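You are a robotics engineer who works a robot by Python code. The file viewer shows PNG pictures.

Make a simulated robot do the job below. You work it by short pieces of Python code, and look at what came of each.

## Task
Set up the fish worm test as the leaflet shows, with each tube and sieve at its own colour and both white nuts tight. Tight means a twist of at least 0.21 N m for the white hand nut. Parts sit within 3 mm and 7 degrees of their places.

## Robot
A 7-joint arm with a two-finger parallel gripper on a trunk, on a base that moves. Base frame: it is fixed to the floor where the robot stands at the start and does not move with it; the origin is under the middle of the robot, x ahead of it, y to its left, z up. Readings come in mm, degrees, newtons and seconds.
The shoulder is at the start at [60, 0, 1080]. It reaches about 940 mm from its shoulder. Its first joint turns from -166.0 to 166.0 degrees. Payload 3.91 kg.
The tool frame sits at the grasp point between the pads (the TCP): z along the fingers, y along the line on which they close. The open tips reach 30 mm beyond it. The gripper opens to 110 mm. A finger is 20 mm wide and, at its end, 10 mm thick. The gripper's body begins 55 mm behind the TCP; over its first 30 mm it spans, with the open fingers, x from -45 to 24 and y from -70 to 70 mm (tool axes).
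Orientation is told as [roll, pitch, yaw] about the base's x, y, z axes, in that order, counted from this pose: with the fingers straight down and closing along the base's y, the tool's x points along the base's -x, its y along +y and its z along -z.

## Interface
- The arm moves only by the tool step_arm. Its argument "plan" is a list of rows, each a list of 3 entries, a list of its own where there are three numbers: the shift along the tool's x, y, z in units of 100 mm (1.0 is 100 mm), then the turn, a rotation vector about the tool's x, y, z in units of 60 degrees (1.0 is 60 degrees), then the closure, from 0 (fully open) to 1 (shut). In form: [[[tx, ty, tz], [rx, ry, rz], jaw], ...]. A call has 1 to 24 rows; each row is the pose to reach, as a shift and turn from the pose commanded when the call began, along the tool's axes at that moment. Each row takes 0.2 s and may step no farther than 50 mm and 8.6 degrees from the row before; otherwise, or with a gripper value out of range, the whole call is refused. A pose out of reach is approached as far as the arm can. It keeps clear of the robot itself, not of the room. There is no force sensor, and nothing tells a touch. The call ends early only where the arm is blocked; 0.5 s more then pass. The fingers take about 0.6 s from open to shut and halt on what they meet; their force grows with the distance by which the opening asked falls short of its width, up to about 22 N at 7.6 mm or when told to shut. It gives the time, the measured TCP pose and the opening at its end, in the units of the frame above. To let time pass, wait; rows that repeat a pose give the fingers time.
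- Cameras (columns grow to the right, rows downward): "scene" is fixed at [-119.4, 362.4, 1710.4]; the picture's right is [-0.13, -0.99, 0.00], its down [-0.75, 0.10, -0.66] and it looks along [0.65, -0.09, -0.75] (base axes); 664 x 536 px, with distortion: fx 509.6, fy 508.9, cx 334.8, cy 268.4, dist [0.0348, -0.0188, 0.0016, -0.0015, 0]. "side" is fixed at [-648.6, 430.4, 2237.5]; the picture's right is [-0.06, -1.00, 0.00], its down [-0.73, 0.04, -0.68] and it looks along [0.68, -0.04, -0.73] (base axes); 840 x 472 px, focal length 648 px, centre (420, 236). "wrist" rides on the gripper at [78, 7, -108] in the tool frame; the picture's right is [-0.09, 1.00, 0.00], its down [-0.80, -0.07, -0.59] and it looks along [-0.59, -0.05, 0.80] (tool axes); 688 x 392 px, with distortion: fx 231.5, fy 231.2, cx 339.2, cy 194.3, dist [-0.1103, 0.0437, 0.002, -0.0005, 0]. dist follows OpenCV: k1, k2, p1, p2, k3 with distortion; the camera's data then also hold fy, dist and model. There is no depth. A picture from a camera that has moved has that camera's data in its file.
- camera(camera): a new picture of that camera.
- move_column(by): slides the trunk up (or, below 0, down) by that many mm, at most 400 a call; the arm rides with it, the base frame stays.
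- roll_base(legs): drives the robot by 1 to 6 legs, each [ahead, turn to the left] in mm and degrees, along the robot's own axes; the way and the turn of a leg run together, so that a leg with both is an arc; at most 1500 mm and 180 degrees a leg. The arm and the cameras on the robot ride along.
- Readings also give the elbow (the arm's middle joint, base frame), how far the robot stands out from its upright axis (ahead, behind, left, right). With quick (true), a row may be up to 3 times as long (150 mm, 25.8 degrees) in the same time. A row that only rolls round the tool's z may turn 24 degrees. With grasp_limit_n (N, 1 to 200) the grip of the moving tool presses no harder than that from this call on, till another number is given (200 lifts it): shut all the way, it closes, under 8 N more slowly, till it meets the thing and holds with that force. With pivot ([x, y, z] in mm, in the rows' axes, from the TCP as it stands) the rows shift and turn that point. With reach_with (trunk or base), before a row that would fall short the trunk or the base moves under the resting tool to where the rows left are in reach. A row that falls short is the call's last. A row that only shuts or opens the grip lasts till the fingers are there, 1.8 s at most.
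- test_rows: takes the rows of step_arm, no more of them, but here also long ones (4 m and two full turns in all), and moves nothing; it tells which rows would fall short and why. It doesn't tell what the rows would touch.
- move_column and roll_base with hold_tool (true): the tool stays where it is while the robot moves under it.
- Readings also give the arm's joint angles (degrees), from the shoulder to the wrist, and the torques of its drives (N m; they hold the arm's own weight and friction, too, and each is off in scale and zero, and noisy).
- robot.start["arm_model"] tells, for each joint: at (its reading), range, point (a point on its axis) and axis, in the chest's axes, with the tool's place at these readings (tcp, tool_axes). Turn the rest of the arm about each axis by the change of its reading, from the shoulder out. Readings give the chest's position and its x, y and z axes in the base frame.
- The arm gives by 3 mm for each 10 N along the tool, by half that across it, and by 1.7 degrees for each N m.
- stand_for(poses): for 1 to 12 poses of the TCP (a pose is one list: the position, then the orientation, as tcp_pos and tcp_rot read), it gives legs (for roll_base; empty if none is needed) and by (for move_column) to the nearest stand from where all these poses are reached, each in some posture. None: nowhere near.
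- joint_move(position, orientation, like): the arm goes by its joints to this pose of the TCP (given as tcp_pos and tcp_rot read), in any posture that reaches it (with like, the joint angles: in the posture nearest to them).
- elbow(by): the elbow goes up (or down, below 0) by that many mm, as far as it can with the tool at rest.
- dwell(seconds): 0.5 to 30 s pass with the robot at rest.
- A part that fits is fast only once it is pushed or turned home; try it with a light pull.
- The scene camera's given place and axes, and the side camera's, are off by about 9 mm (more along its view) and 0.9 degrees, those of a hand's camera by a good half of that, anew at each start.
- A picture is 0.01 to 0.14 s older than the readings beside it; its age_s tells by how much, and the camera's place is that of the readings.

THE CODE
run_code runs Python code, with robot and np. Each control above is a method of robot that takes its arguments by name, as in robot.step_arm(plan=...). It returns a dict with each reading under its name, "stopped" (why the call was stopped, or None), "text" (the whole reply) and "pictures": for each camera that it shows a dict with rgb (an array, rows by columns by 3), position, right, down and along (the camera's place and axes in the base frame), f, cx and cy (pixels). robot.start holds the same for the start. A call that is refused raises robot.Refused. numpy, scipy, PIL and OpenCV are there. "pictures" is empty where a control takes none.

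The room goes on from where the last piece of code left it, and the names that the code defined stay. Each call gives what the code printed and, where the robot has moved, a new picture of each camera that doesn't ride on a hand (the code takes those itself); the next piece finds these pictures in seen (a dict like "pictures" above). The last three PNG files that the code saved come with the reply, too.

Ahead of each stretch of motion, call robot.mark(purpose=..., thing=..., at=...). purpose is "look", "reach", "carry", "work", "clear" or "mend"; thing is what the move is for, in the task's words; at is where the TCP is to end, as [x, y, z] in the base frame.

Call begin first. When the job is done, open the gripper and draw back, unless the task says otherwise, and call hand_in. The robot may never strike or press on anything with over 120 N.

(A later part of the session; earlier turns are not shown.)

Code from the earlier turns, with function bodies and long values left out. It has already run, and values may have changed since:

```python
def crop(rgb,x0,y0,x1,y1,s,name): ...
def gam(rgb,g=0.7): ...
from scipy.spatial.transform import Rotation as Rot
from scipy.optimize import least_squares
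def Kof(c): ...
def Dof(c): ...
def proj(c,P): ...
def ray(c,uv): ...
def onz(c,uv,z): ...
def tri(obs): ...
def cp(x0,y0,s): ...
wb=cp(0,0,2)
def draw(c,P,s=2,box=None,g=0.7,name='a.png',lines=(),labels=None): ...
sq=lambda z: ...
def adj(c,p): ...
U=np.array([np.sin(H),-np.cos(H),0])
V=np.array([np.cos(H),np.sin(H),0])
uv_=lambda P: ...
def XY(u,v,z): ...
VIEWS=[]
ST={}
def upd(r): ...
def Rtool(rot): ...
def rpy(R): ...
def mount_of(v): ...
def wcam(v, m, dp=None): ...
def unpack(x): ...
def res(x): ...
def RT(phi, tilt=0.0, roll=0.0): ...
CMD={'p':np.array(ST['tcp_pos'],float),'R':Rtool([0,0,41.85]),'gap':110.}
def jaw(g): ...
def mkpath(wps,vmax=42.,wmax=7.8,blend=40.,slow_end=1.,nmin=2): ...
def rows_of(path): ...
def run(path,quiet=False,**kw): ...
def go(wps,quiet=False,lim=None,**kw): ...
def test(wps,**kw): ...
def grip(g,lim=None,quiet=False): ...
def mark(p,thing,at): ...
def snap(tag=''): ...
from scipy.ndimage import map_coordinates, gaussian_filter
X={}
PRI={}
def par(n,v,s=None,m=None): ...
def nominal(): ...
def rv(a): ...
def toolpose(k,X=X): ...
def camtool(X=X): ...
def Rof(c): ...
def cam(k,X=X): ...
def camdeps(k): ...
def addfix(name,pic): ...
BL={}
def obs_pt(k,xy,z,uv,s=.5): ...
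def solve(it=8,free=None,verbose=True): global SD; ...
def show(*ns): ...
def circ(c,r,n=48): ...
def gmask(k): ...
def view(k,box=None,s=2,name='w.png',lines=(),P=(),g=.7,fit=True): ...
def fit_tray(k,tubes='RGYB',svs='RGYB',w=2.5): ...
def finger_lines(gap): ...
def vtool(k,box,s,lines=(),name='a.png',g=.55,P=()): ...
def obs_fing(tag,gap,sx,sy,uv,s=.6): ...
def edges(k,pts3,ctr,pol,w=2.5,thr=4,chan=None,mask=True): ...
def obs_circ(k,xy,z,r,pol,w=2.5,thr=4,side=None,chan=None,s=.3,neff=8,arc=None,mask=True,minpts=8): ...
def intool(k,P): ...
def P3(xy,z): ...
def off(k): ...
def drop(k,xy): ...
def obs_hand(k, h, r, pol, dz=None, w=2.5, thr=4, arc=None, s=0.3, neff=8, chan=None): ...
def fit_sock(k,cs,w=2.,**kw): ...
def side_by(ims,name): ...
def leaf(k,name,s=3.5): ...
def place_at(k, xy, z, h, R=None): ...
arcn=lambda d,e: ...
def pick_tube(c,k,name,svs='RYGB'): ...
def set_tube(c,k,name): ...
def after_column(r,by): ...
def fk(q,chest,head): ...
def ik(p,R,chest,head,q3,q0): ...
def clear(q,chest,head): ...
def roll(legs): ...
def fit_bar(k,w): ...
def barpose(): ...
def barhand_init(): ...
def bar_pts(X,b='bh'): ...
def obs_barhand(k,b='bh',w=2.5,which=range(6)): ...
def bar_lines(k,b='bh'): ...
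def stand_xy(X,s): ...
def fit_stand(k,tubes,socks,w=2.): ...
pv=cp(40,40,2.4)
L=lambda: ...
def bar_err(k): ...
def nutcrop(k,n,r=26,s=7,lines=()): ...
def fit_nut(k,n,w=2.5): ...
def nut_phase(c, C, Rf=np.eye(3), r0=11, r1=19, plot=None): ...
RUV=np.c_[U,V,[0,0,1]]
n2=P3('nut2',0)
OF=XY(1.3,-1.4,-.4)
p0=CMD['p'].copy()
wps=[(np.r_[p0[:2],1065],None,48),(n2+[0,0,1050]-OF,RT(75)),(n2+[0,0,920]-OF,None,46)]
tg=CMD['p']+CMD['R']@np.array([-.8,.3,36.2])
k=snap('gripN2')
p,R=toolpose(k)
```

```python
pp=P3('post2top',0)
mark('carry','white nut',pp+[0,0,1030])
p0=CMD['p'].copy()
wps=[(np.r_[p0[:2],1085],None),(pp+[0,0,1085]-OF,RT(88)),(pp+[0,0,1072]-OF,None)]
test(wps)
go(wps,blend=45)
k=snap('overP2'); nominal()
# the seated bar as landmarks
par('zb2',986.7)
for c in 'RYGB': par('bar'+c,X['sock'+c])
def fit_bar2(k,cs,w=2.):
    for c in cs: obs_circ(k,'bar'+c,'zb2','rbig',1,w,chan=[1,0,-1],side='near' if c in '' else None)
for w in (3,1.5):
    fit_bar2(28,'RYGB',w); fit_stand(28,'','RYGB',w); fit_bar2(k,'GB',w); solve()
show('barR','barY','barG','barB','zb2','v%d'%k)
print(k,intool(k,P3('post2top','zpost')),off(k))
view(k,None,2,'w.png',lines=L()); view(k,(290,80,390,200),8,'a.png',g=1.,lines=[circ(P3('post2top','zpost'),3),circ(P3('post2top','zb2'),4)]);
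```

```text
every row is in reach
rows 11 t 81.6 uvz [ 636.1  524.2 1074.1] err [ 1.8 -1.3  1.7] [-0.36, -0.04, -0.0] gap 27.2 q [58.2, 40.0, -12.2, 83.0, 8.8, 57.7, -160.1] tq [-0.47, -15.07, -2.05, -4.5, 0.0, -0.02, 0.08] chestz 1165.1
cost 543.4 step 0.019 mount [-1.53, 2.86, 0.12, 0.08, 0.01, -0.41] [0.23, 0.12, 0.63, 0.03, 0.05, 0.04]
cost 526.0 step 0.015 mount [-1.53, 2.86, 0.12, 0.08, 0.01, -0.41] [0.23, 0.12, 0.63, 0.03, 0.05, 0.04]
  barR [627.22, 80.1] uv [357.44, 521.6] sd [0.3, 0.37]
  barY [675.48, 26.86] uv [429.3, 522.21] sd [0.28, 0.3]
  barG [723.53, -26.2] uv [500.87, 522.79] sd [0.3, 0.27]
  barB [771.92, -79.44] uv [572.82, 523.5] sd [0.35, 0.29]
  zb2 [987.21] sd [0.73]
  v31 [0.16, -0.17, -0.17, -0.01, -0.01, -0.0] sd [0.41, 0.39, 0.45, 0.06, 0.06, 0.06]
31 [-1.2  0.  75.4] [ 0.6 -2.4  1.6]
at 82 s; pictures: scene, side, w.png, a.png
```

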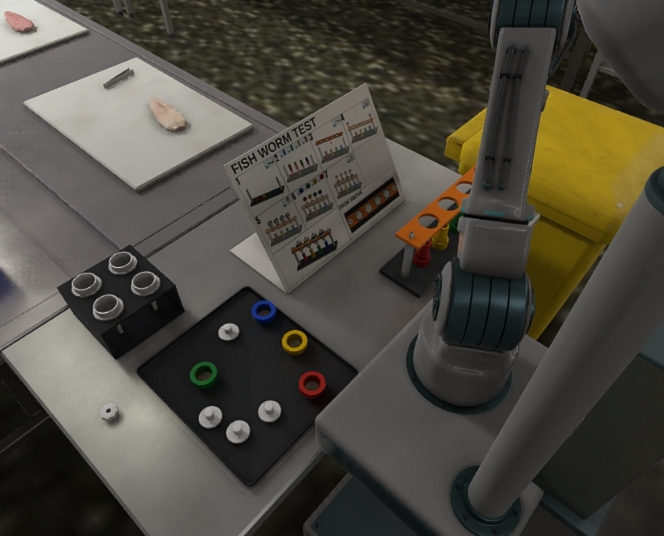

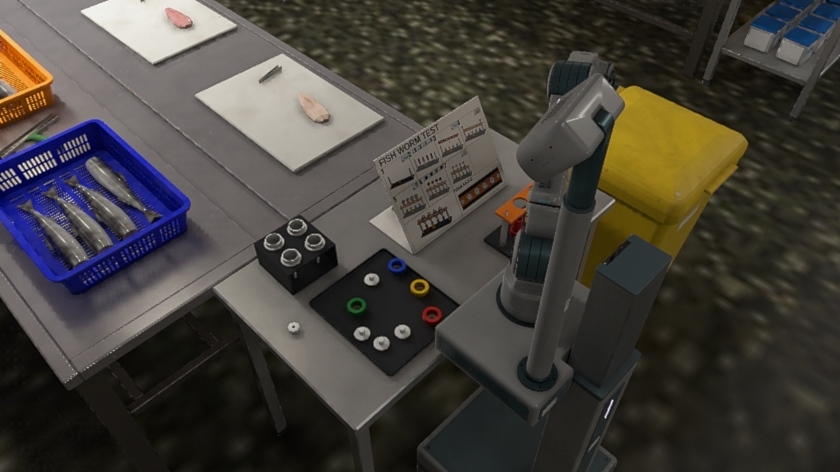

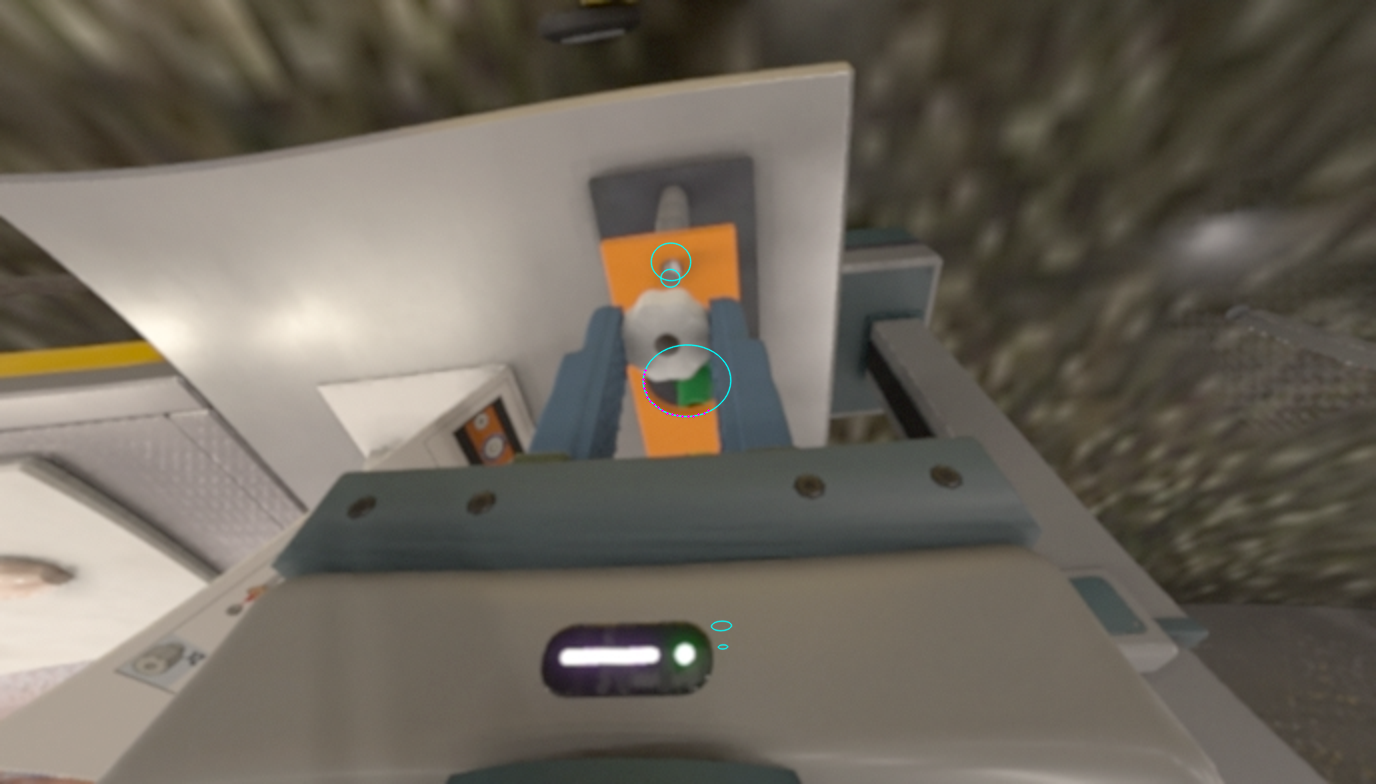

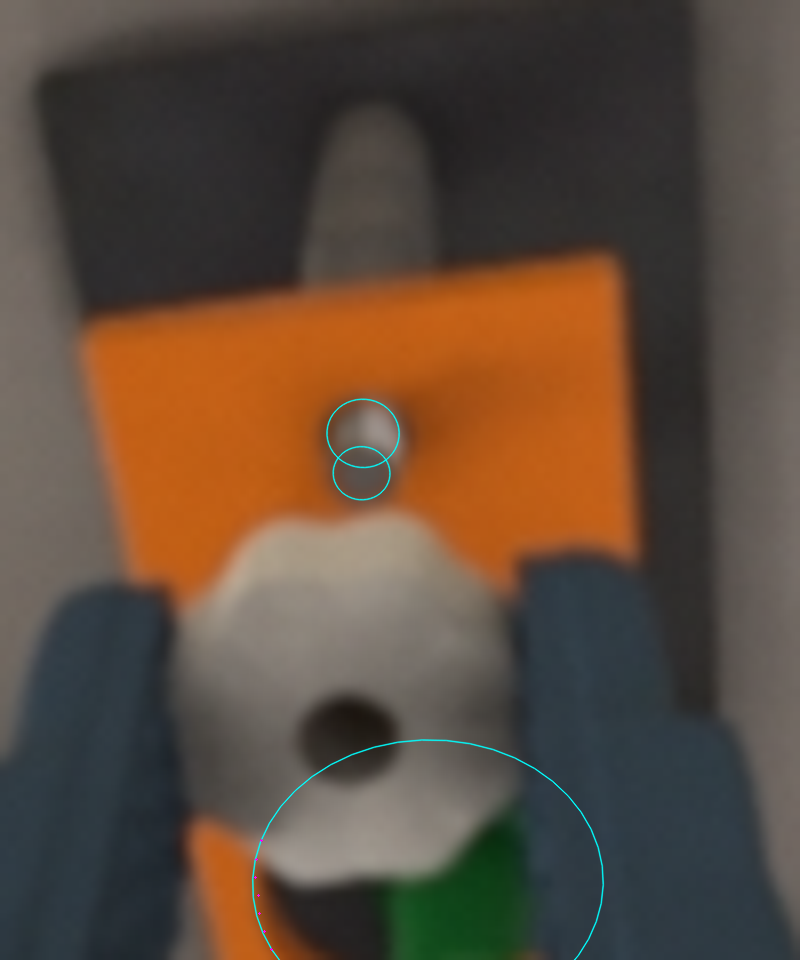

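```python
q=cp(290,80,8)
obs_pt(31,'post2top','zpost',q(365,470),.35)
for n,s,t in [('bRn',186,-29),('bRf',186,29),('bLn',-186,-29),('bLf',-186,29)]: par(n,stand_xy(X,s)+t*V[:2])
for n,uv in dict(bRn=pv(23,272),bRf=pv(177,424),bLn=pv(1484,152),bLf=pv(1315,353)).items(): obs_pt(28,n,'zb2',uv,.8)
obs_pt(31,'bRn','zb2',q(622,251),.4); obs_pt(31,'bRf','zb2',q(80,325),.4)
solve(); e=intool(31,P3('post2top','zpost')); print(e)
NB=16.
tg=CMD['p']+toolpose(31)[1]@(e-X['hN2']-[0,0,NB+3.5])+[0,0,1.5]
go([(tg,None)],vmax=16)
k=snap('hoverP2'); nominal()
print(k,intool(k,P3('post2top','zpost')),off(k))
view(k,(280,100,400,230),8,'a.png',g=1.,P=[P3(n,'zb2') for n in ('bRn','bRf')]);
```

```text
cost 540.1 step 0.008 mount [-1.54, 2.87, 0.13, 0.08, 0.01, -0.41] [0.23, 0.12, 0.63, 0.03, 0.05, 0.04]
[-0.9  0.3 75.3]
rows 4 t 82.6 uvz [ 635.3  525.4 1035.6] err [ 2.   0.3 -0.6] [-0.36, -0.04, -0.0] gap 27.2 q [58.6, 42.7, -11.4, 84.8, 9.2, 53.3, -160.3] tq [0.16, -15.7, -1.66, -4.46, 0.04, -0.01, 0.05] chestz 1165.1
32 [ 0.4  0.8 37. ] [ 1.1 -1.3 -0.6]
at 83 s; pictures: scene, side, a.png
```

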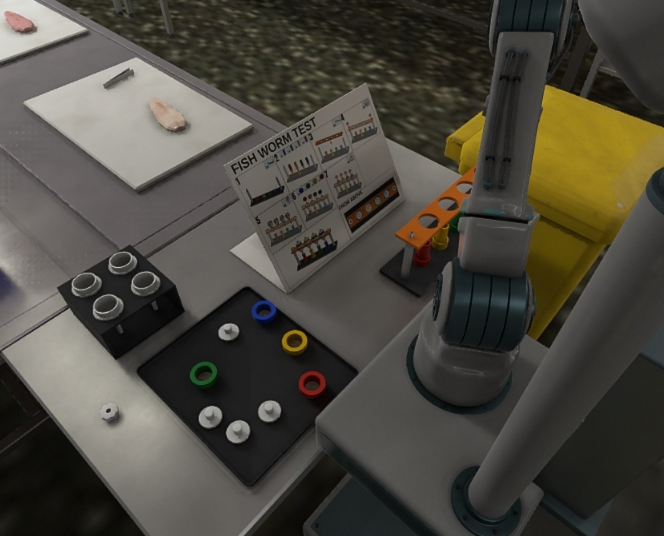

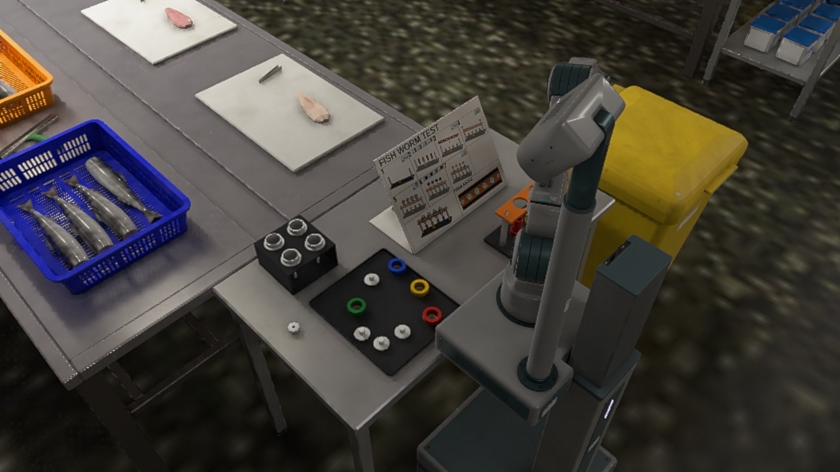

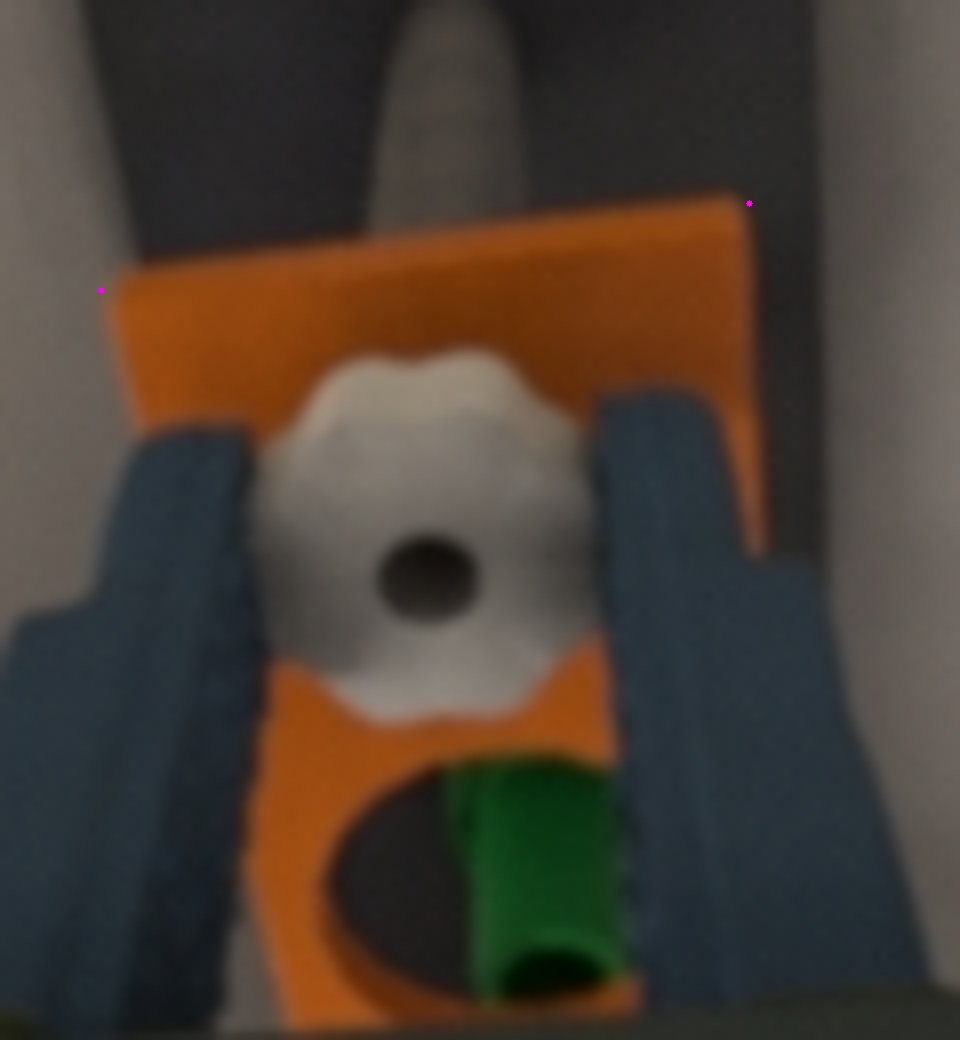

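```python
obs_pt(31,'bRn','zb2',q(623,266),.7); obs_pt(31,'bRf','zb2',q(80,339),.7)
q=cp(280,100,8); obs_pt(32,'bRn','zb2',q(752,221),.7); obs_pt(32,'bRf','zb2',q(104,305),.7)
for w in (2,1.5): fit_bar2(32,'B',w); solve()
e=intool(32,P3('post2top','zpost')); print(e,X['hN2'])
tg=CMD['p']+toolpose(32)[1]@(e-X['hN2']-[0,0,NB-4.5])
mark('work','white nut',tg)
go([(tg+[0,0,5.5],None),(tg,None)],vmax=3,blend=1)
k=snap('onP2'); nominal()
for w in (3,1.5): fit_bar2(k,'B',w); solve(verbose=False)
print(k,intool(k,P3('post2top','zpost')),off(k))
view(k,(280,100,400,230),8,'a.png',g=1.,P=[P3(n,'zb2') for n in ('bRn','bRf')]);
```

```text
cost 534.7 step 0.018 mount [-1.56, 2.84, 0.17, 0.09, 0.01, -0.4] [0.22, 0.12, 0.62, 0.03, 0.04, 0.04]
cost 534.7 step 0.016 mount [-1.56, 2.84, 0.17, 0.09, 0.01, -0.4] [0.22, 0.12, 0.62, 0.03, 0.04, 0.04]
[ 0.8  1.  37.3] [ 0.1  0.1 18.2]
rows 4 t 83.8 uvz [ 635.4  523.9 1028.4] err [ 1.4 -0.2 -0.2] [0.28, -0.03, -0.0] gap 27.2 q [59.3, 43.4, -10.9, 84.8, 9.7, 52.9, -160.8] tq [0.74, -15.16, -2.48, -4.93, -0.33, -0.18, 0.05] chestz 1165.1
33 [ 0.  -0.  30.2] [ 1.  -1.4  0.1]
at 84 s; pictures: scene, side, a.png
```

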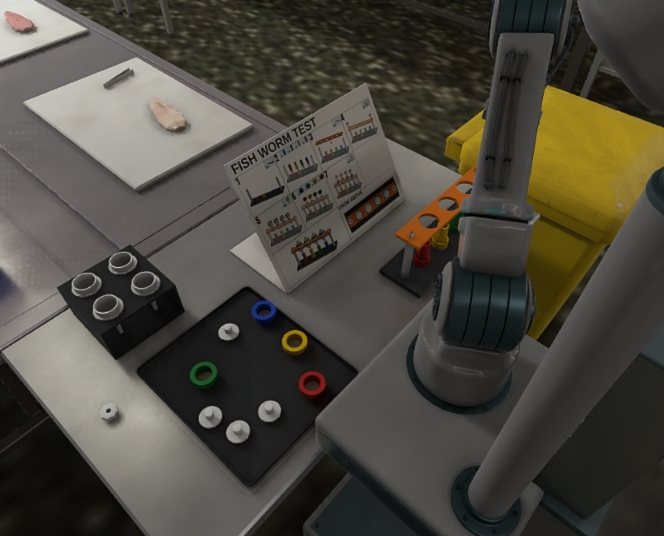

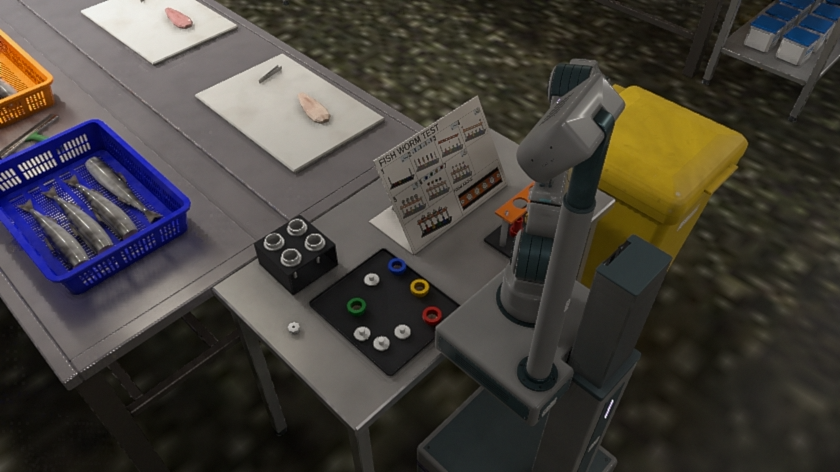

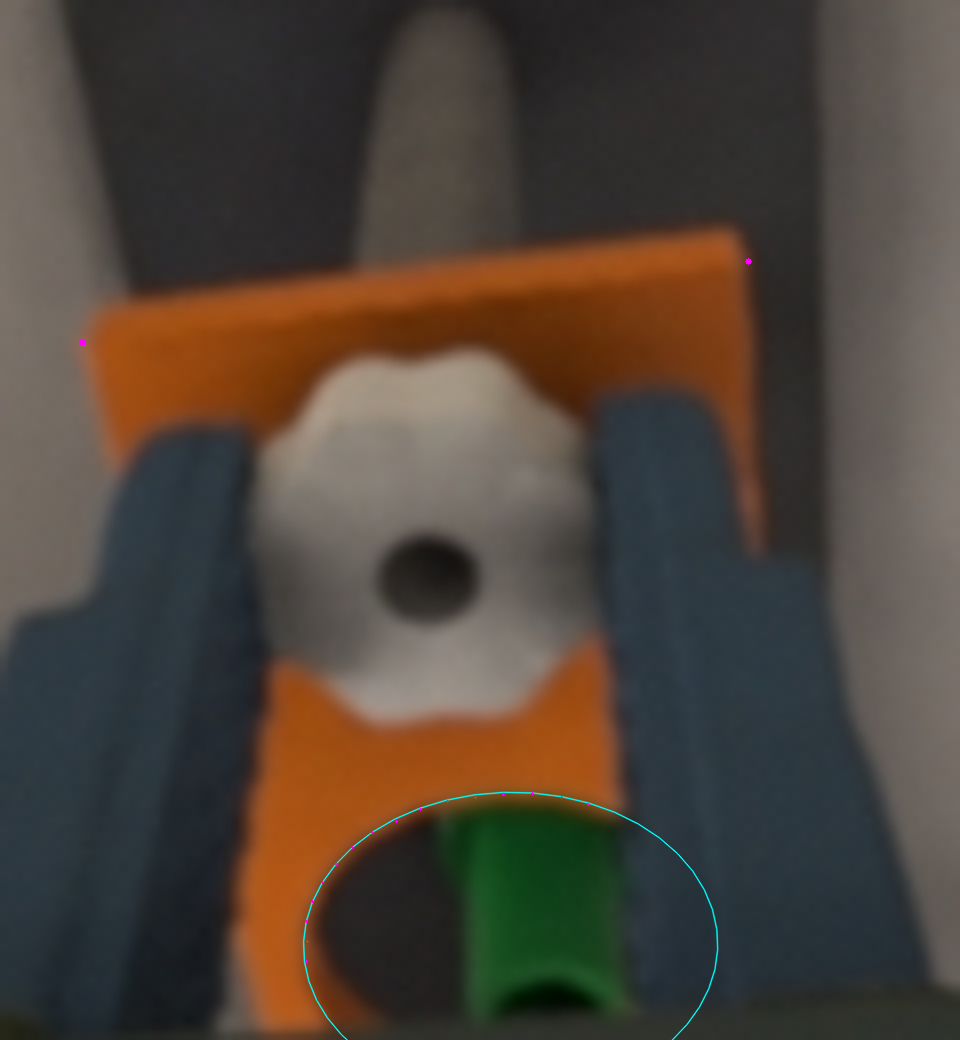

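```python
go([(CMD['p']+[0,0,-3],None)],vmax=2)
k=snap('onP2b'); nominal(); print(k,intool(k,P3('post2top','zpost')),off(k))
```

```text
rows 2 t 84.3 uvz [ 634.9  523.8 1027.2] err [ 1.  -0.2  1.6] [0.2, -0.09, -0.0] gap 27.2 q [59.3, 43.5, -10.8, 84.8, 9.6, 52.6, -160.9] tq [1.52, -13.26, -2.48, -3.8, -0.27, -0.31, -0.01] chestz 1165.2
34 [ 0.9 -0.  28.9] [ 0.4 -0.7  1.8]
at 84 s; pictures: scene, side
```

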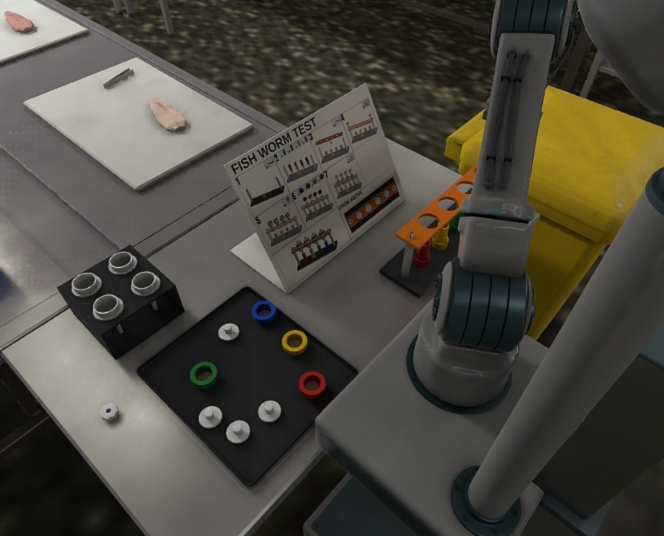

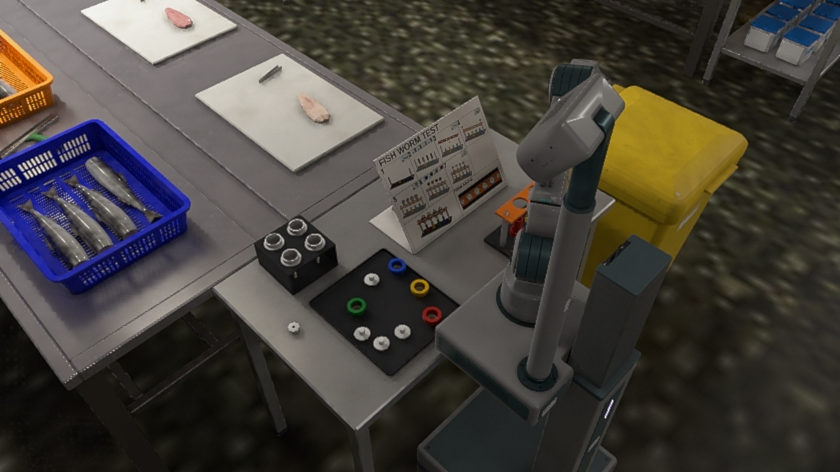

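```python
def turn(deg,dz=0.,step=23.,gap=None,pre=(),post=(),dxy=(0,0,0),lim=None,quiet=False):
    # clockwise seen from above for deg>0; dz: sink, taken in the first row
    g=CMD['gap'] if gap is None else gap
    sh=(CMD['R'].T@(np.array(dxy,float)+[0,0,-dz])/100).tolist()
    a=abs(deg); first=min(8.,a,step); n=int(np.ceil((a-first)/step)); ang=[first]+(list(np.linspace(first,a,n+1)[1:]) if n>0 else [])
    rows=[[[0,0,0],[0,0,0],jaw(x)] for x in pre]+[[sh,[0,0,float(np.sign(deg)*t/60)],jaw(g)] for t in ang]+[[sh,[0,0,deg/60],jaw(x)] for x in post]
    r=upd(robot.step_arm(plan=rows,**({} if lim is None else {'grasp_limit_n':lim})))
    CMD['p']=CMD['p']+np.array(dxy,float)+[0,0,-dz]; CMD['R']=CMD['R']@rv([0,0,deg]); CMD['gap']=post[-1] if len(post) else g
    e=np.array(r['tcp_pos'])-CMD['p']; ea=Rot.from_matrix(Rtool(r['tcp_rot'])@CMD['R'].T).as_rotvec(degrees=True)
    if not quiet: print('turn',deg,'t',r['clock'],'uvz',uv_(np.array(r['tcp_pos'])),'err',uv_(e),np.round(ea,2).tolist(),'gap',r['finger_gap'],'q7',r['joint angles'][6],'tq',r['joint torques'])
    if r['stopped']: print(r['text']); raise RuntimeError('stopped')
    return r
turn(160,0.3)
k=snap('t1'); nominal()
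view(k,(200,60,480,240),4.5,'a.png',g=.9,P=[P3(n,'zb2') for n in ('bRn','bRf')],lines=[circ(P3('barB','zb2'),23)]);
```

```text
turn 160 t 86.4 uvz [ 636.   524.  1025.5] err [ 2.  -0.1  0.2] [-0.2, -0.35, 0.1] gap 27.2 q7 -22.1 tq [1.0, -12.82, -5.4, -2.43, -0.4, 0.16, 0.07]
at 86 s; pictures: scene, side, a.png
```

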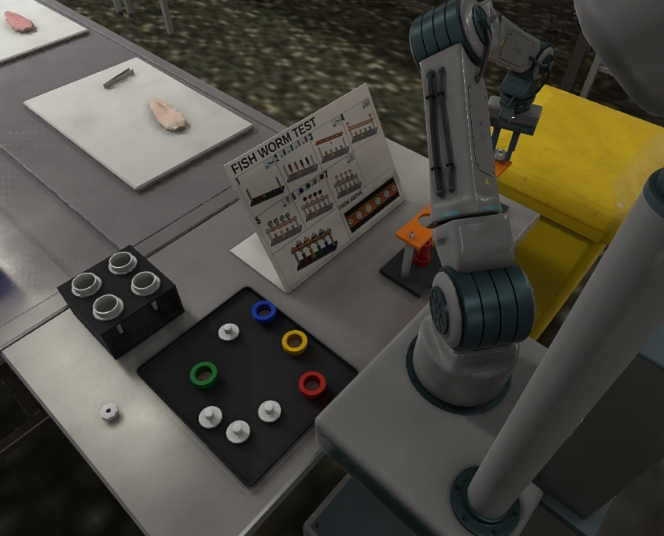

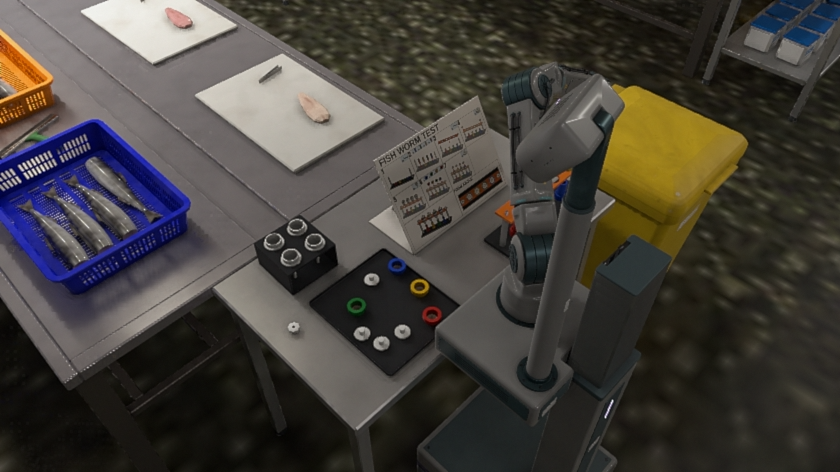

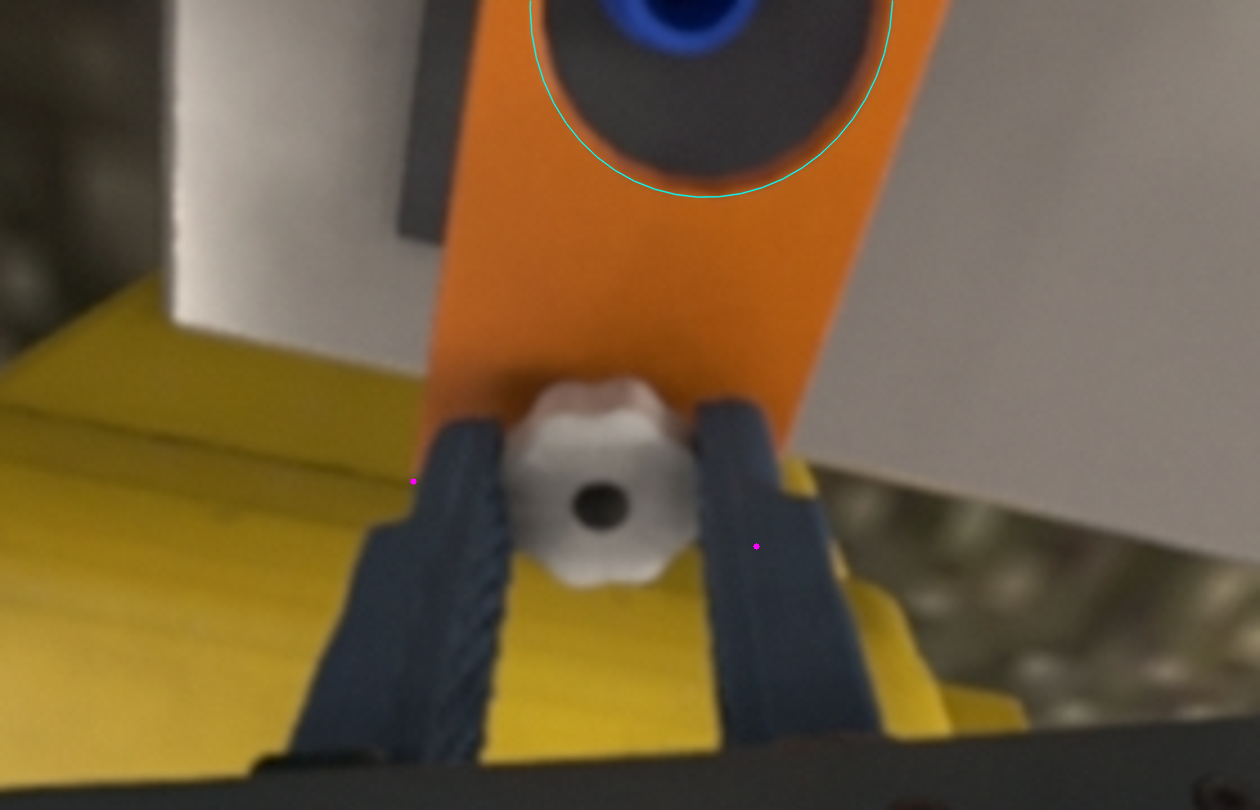

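```python
for w in (3,1.5): fit_bar2(35,'B',w); solve(verbose=False)
print('z',[round(toolpose(k)[0][2],2) for k in (33,34,35)],ST['joint angles'],ST['elbow'])
turn(155,1.4)
k=snap('t2'); nominal()
for w in (3,1.5): fit_bar2(k,'GB',w); solve(verbose=False)
print('z',round(toolpose(k)[0][2],2),intool(k,P3('post2top','zpost')),ST['joint angles'],ST['elbow'])
view(k,(200,60,480,240),4.5,'a.png',g=.9,P=[P3(n,'zb2') for n in ('bRn','bRf')],lines=[circ(P3('barB','zb2'),23)]);
```

```text
z [np.float64(1028.62), np.float64(1027.39), np.float64(1026.57)] [37.3, 52.5, -47.6, 85.0, 42.0, 60.9, -22.1] [596.5, 113.2, 1377.5]
turn 155 t 88.3 uvz [ 635.1  522.5 1026.2] err [ 1.1 -1.6  2.3] [0.08, -0.21, 0.2] gap 27.2 q7 121.6 tq [0.41, -13.03, -6.62, -1.53, 0.02, -0.32, 0.14]
z 1026.51 [ 0.8  0.1 27.9] [28.2, 66.1, -70.9, 84.9, 63.6, 74.8, 121.6] [630.1, 163.0, 1310.5]
at 88 s; pictures: scene, side, a.png
```

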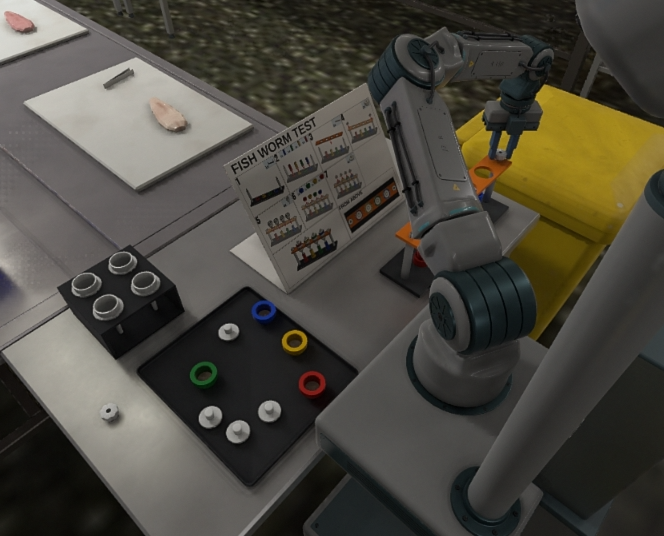

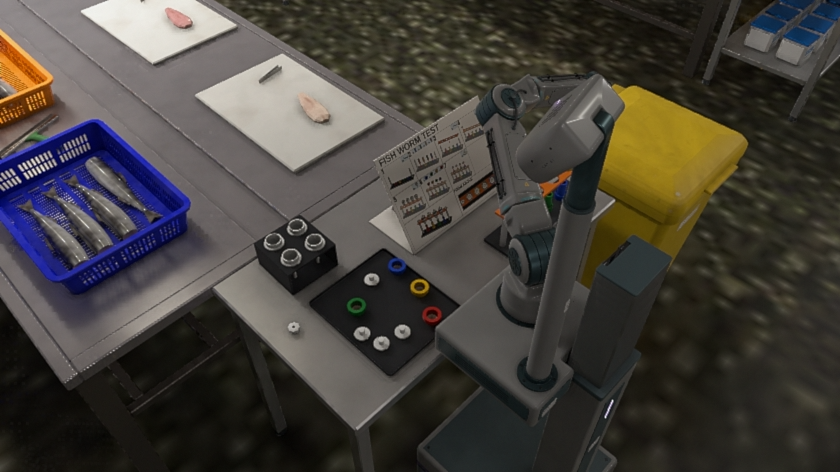

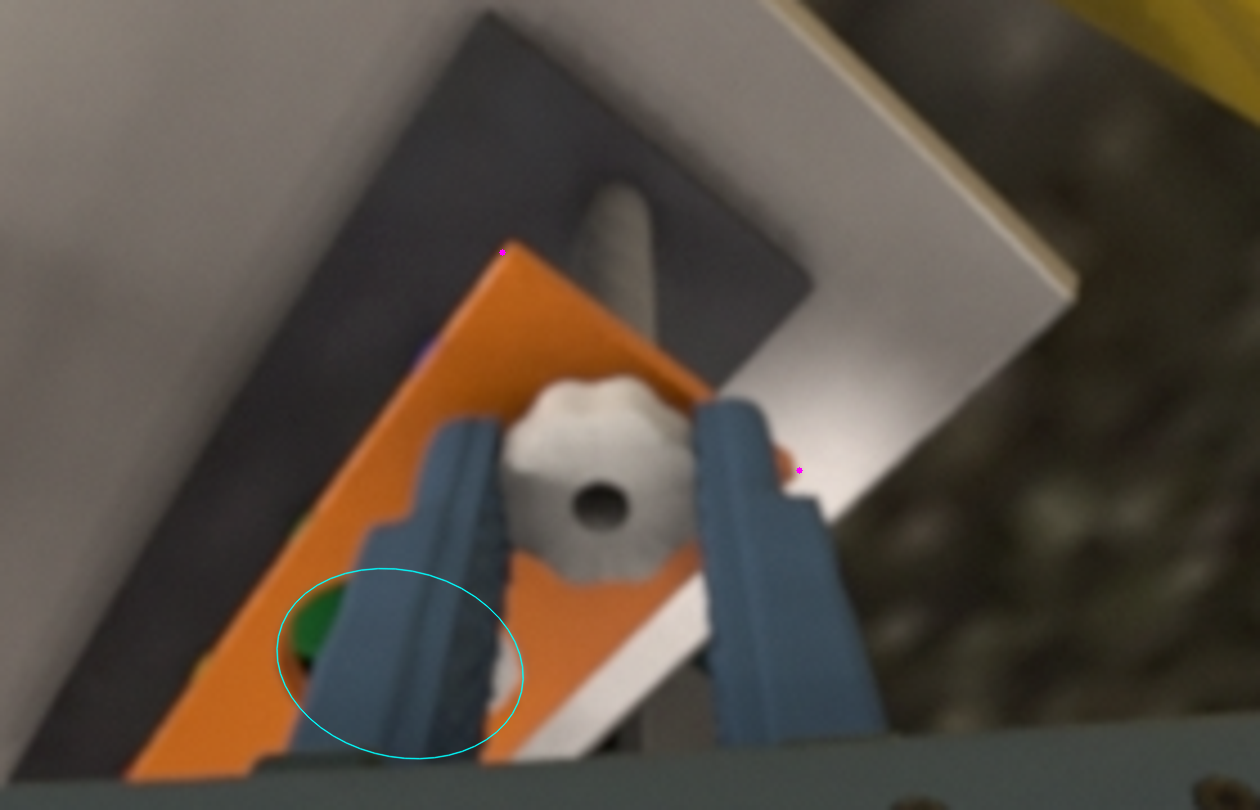

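```python
def nut_top(k,h0=18.2):
    # height of the nut's top below the TCP from its hole, the nut being on the post
    par('hh',[0,0,h0],[.3,5,5])
    for w in (3,1.5): obs_hand(k,'hh','rnh',1,w=w); solve(free=['hh'],verbose=False)
    BL.pop(('h',k,'hh','rnh',None)); r=X.pop('hh'); PRI.pop('hh'); return r
def report(tag,cs='GB'):
    k=snap(tag); nominal(); h=nut_top(k)
    print(tag,k,'tcp z',round(toolpose(k)[0][2],2),'hole',np.round(h,2).tolist(),'nut top',round(toolpose(k)[0][2]-h[2],2),'q',ST['joint angles'],'elbow',uv_(np.array(ST['elbow'])))
    return k
print(nut_top(36))
turn(-315,-1.9,gap=37,pre=[37],post=[10],lim=10)
k=report('regrip')
turn(315,1.1)
k=report('s2')
view(k,(200,60,480,240),4.5,'a.png',g=.9,P=[P3(n,'zb2') for n in ('bRn','bRf')]);
```

```text
[ 0.   0.  18.4]
turn -315 t 93.1 uvz [ 634.5  524.4 1025.8] err [ 0.5  0.3 -0. ] [0.14, -0.01, 0.1] gap 27.1 q7 -161.4 tq [1.06, -15.29, -3.04, -4.01, -0.39, 0.26, 0.09]
regrip 37 tcp z 1026.14 hole [0.03, 0.08, 17.4] nut top 1008.73 q [58.7, 43.6, -11.7, 85.1, 10.2, 52.3, -161.4] elbow [ 349.   429.6 1414.8]
turn 315 t 96.6 uvz [ 636.   524.3 1024.6] err [ 2.1  0.2 -0.1] [-0.23, -0.28, -0.1] gap 27.1 q7 121.4 tq [1.14, -14.14, -8.0, -1.54, -0.52, 0.13, 0.12]
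s2 38 tcp z 1024.58 hole [0.03, 0.1, 17.3] nut top 1007.29 q [27.8, 66.8, -71.7, 85.3, 64.7, 75.0, 121.4] elbow [ 295.   582.9 1302.9]
at 97 s; pictures: scene, side, a.png
```

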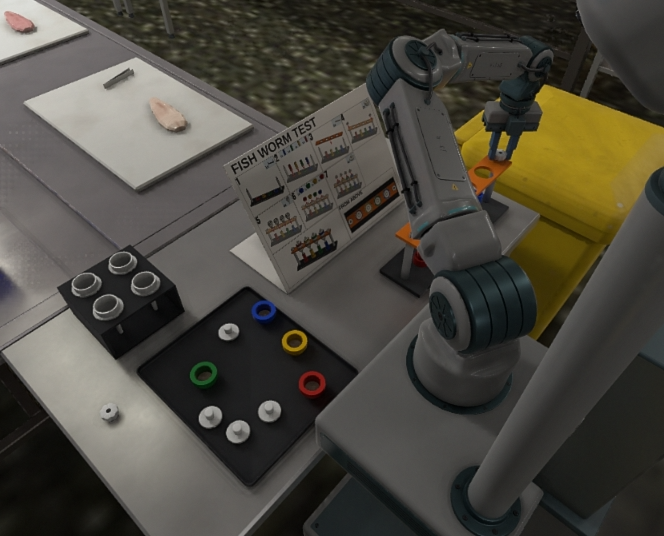

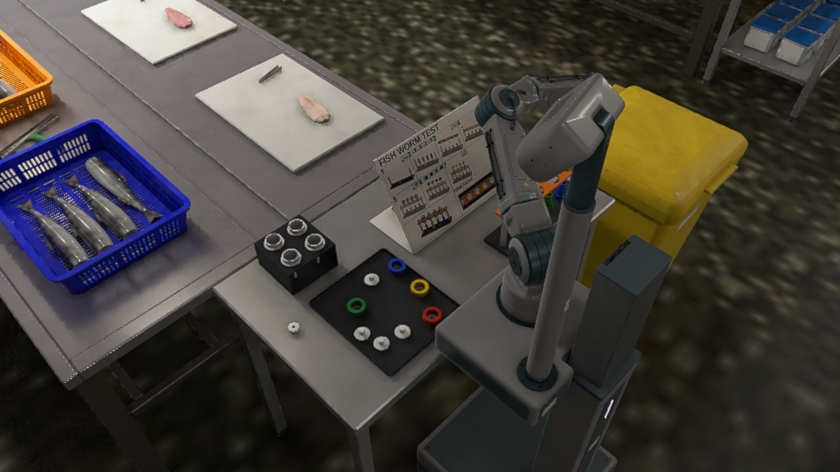

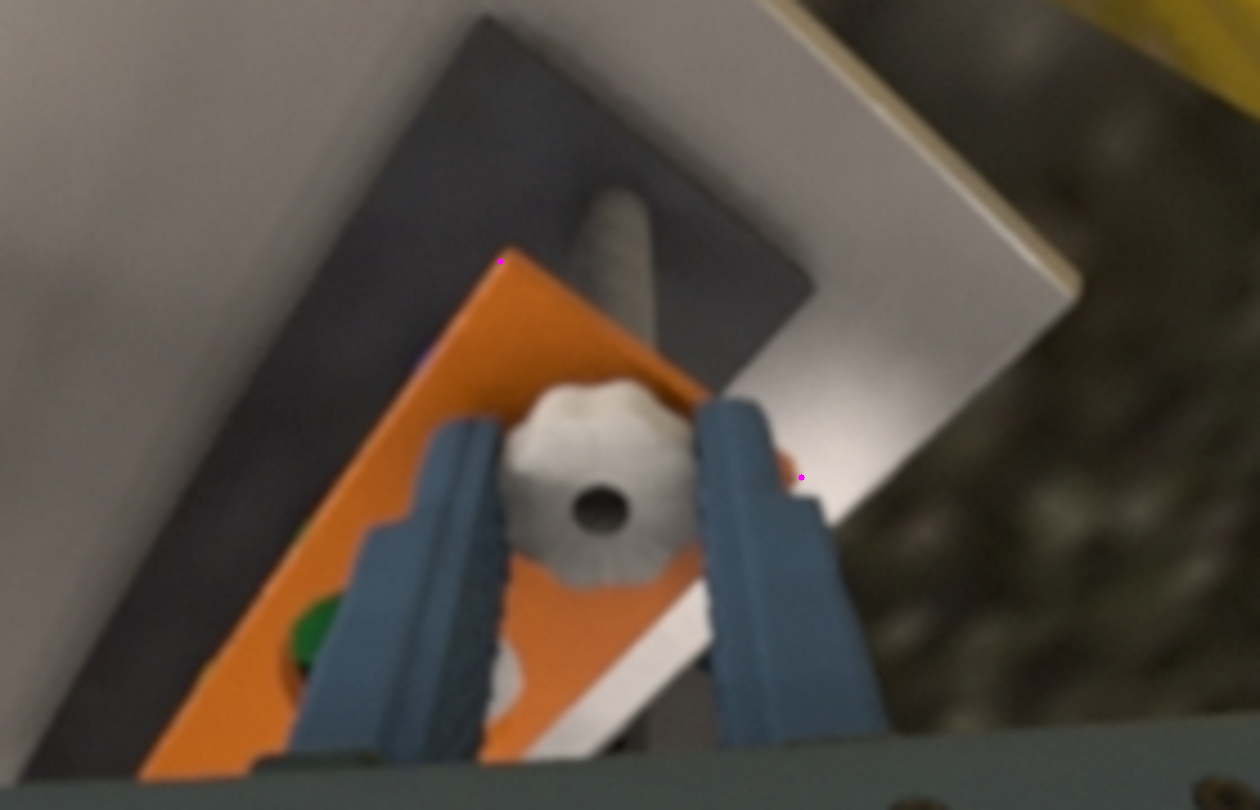

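```python
def stroke(tag,dz=1.1,up=0.,deg=315,back=315,lim=10):
    turn(-back,-up,gap=37,pre=[37],post=[10],lim=lim,quiet=True)
    turn(deg,dz)
    k=report(tag); p,R=toolpose(k)
    print('phase',nut_phase(cam(k),p+R@np.array([0,0,19.5]),R))
    return k
k=stroke('s3',up=.4)
view(k,(200,60,480,240),4.5,'a.png',g=.9,P=[P3(n,'zb2') for n in ('bRn','bRf')]);
```

```text
turn 315 t 104.8 uvz [ 635.1  524.3 1024.2] err [1.2 0.3 0.2] [-0.12, -0.19, 0.1] gap 27.1 q7 121.2 tq [0.32, -14.26, -8.05, -1.62, -0.35, 0.22, 0.1]
s3 39 tcp z 1024.17 hole [0.02, 0.13, 16.64] nut top 1007.53 q [27.8, 67.2, -71.9, 85.2, 65.0, 75.3, 121.2] elbow [ 296.3  582.6 1302.3]
phase (np.float64(23.52990984861112), [15.16, 1.29, 0.43, 0.47])
at 105 s; pictures: scene, side, a.png
```

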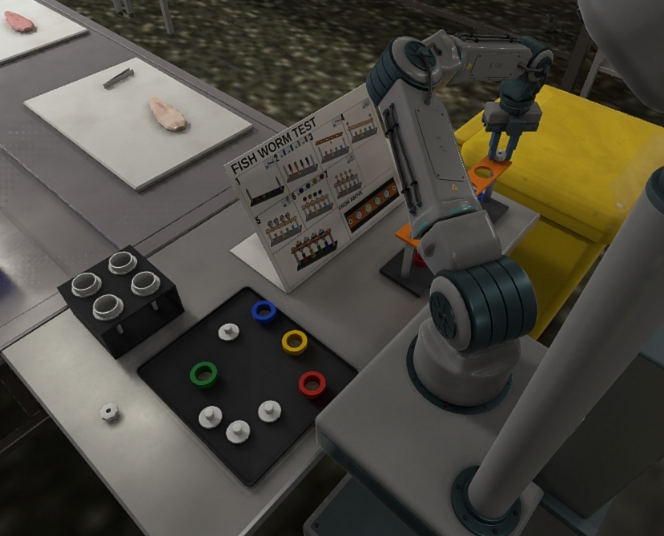

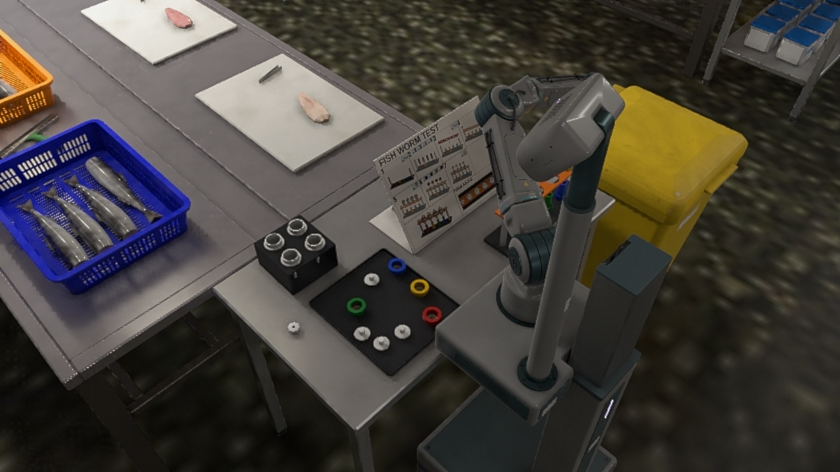

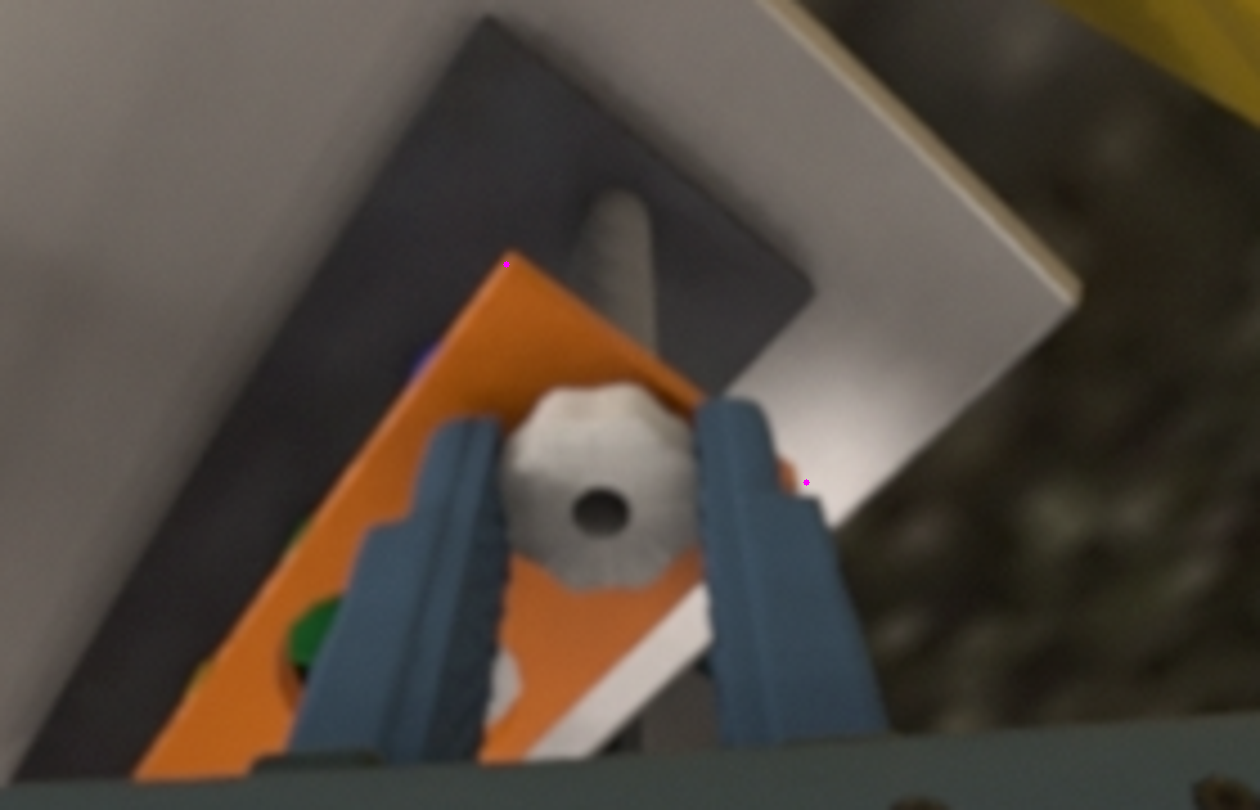

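```python
def track(k0,k1,uv,r=9):
    a=VIEWS[k0]['rgb'].astype(np.float32); b=VIEWS[k1]['rgb'].astype(np.float32)
    yy,xx=np.mgrid[-r:r+1,-r:r+1]; yy=yy.ravel(); xx=xx.ravel()
    f=lambda im,p:np.concatenate([map_coordinates(gaussian_filter(im[...,c],.7),[p[1]+yy,p[0]+xx],order=3) for c in range(3)])
    t=f(a,uv); t=(t-t.mean())/t.std()
    def res(d):
        s=f(b,uv+d); return (s-s.mean())/s.std()-t
    return uv+least_squares(res,np.zeros(2),diff_step=None,x_scale=1,method='lm',jac='2-point').x
def track(k0,k1,uv,r=9):
    A=[gaussian_filter(VIEWS[k0]['rgb'][...,c].astype(float),.7) for c in range(3)]; B=[gaussian_filter(VIEWS[k1]['rgb'][...,c].astype(float),.7) for c in range(3)]
    yy,xx=np.mgrid[-r:r+1,-r:r+1]; yy=yy.ravel(); xx=xx.ravel(); uv=np.array(uv,float)
    f=lambda I,p:np.concatenate([map_coordinates(i,[p[1]+yy,p[0]+xx],order=1) for i in I])
    nz=lambda s:(s-s.mean())/s.std(); t=nz(f(A,uv)); d=np.zeros(2)
    for _ in range(20):
        r0=nz(f(B,uv+d))-t; J=np.stack([(nz(f(B,uv+d+e))-nz(f(B,uv+d-e)))/1. for e in (np.array([.5,0]),np.array([0,.5]))],1); d-=np.linalg.lstsq(J,r0,rcond=None)[0]
    return uv+d
def nut_rel(k0,ks,feats,post):
    # feats: (pixel in k0, height); gives the nut's top in each view
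    c0=cam(k0); Pw=[onz(c0,uv,z) for uv,z in feats]; out=[]
    for k in [k0]+list(ks):
        uv=[track(k0,k,f[0]) for f in feats]; c=cam(k); p,R=toolpose(k)
        s=least_squares(lambda d:np.r_[((proj(dict(c,position=c['position']+d[:3],R=c['R']@rv(d[3:]).T),Pw)-uv)/.1).ravel(),d[:3]/.6,d[3:]/.08],np.zeros(6))
        d=s.x; c=dict(c,position=c['position']+d[:3],R=c['R']@rv(d[3:]).T)
        hp=proj(camtool(),nut_top(k))[0]
        z=least_squares(lambda z:proj(c,np.r_[X[post],z])[0]-hp,[1007.]).x[0]; out.append(round(z,2))
    return out
q=cp(200,60,4.5)
F2=[(q(512,250),985.),(q(489,17),861.),(q(812,285),861.),(q(1075,290),848.),(q(790,462),985.)][:4]
print(nut_rel(36,[38,39],F2,'post2top'))
print(nut_rel(33,[34,37],[(cp(280,100,8)(735,240),985.),(cp(280,100,8)(95,320),985.),(wb(752,160),861.),(wb(590,185),861.),(wb(850,60),848.)][:2],'post2top'))
```

```text
[np.float64(1009.58), np.float64(1008.37), np.float64(1007.54)]
[np.float64(1010.03), np.float64(1009.7), np.float64(1008.6)]
at 105 s; pictures: none, as the robot has not moved
```

```python
k=stroke('s4',up=.9)
print(nut_rel(36,[39,k],F2,'post2top'))
view(k,(200,60,480,240),4.5,'a.png',g=.9,P=[P3(n,'zb2') for n in ('bRn','bRf')]);
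```

```text
turn 315 t 113.2 uvz [ 635.7  523.5 1022.9] err [ 1.8 -0.6 -0.9] [-0.13, -0.29, -0.2] gap 27.4 q7 121.2 tq [-0.02, -14.34, -7.91, -1.15, -0.37, 0.08, 0.08]
s4 40 tcp z 1023.34 hole [0.01, 0.09, 17.58] nut top 1005.76 q [27.7, 67.2, -71.9, 85.3, 65.2, 75.1, 121.2] elbow [ 293.7  584.5 1300. ]
phase (np.float64(16.275056570545335), [14.75, 0.73, -0.15, 0.82])
[np.float64(1009.59), np.float64(1007.56), np.float64(1006.32)]
at 113 s; pictures: scene, side, a.png
```

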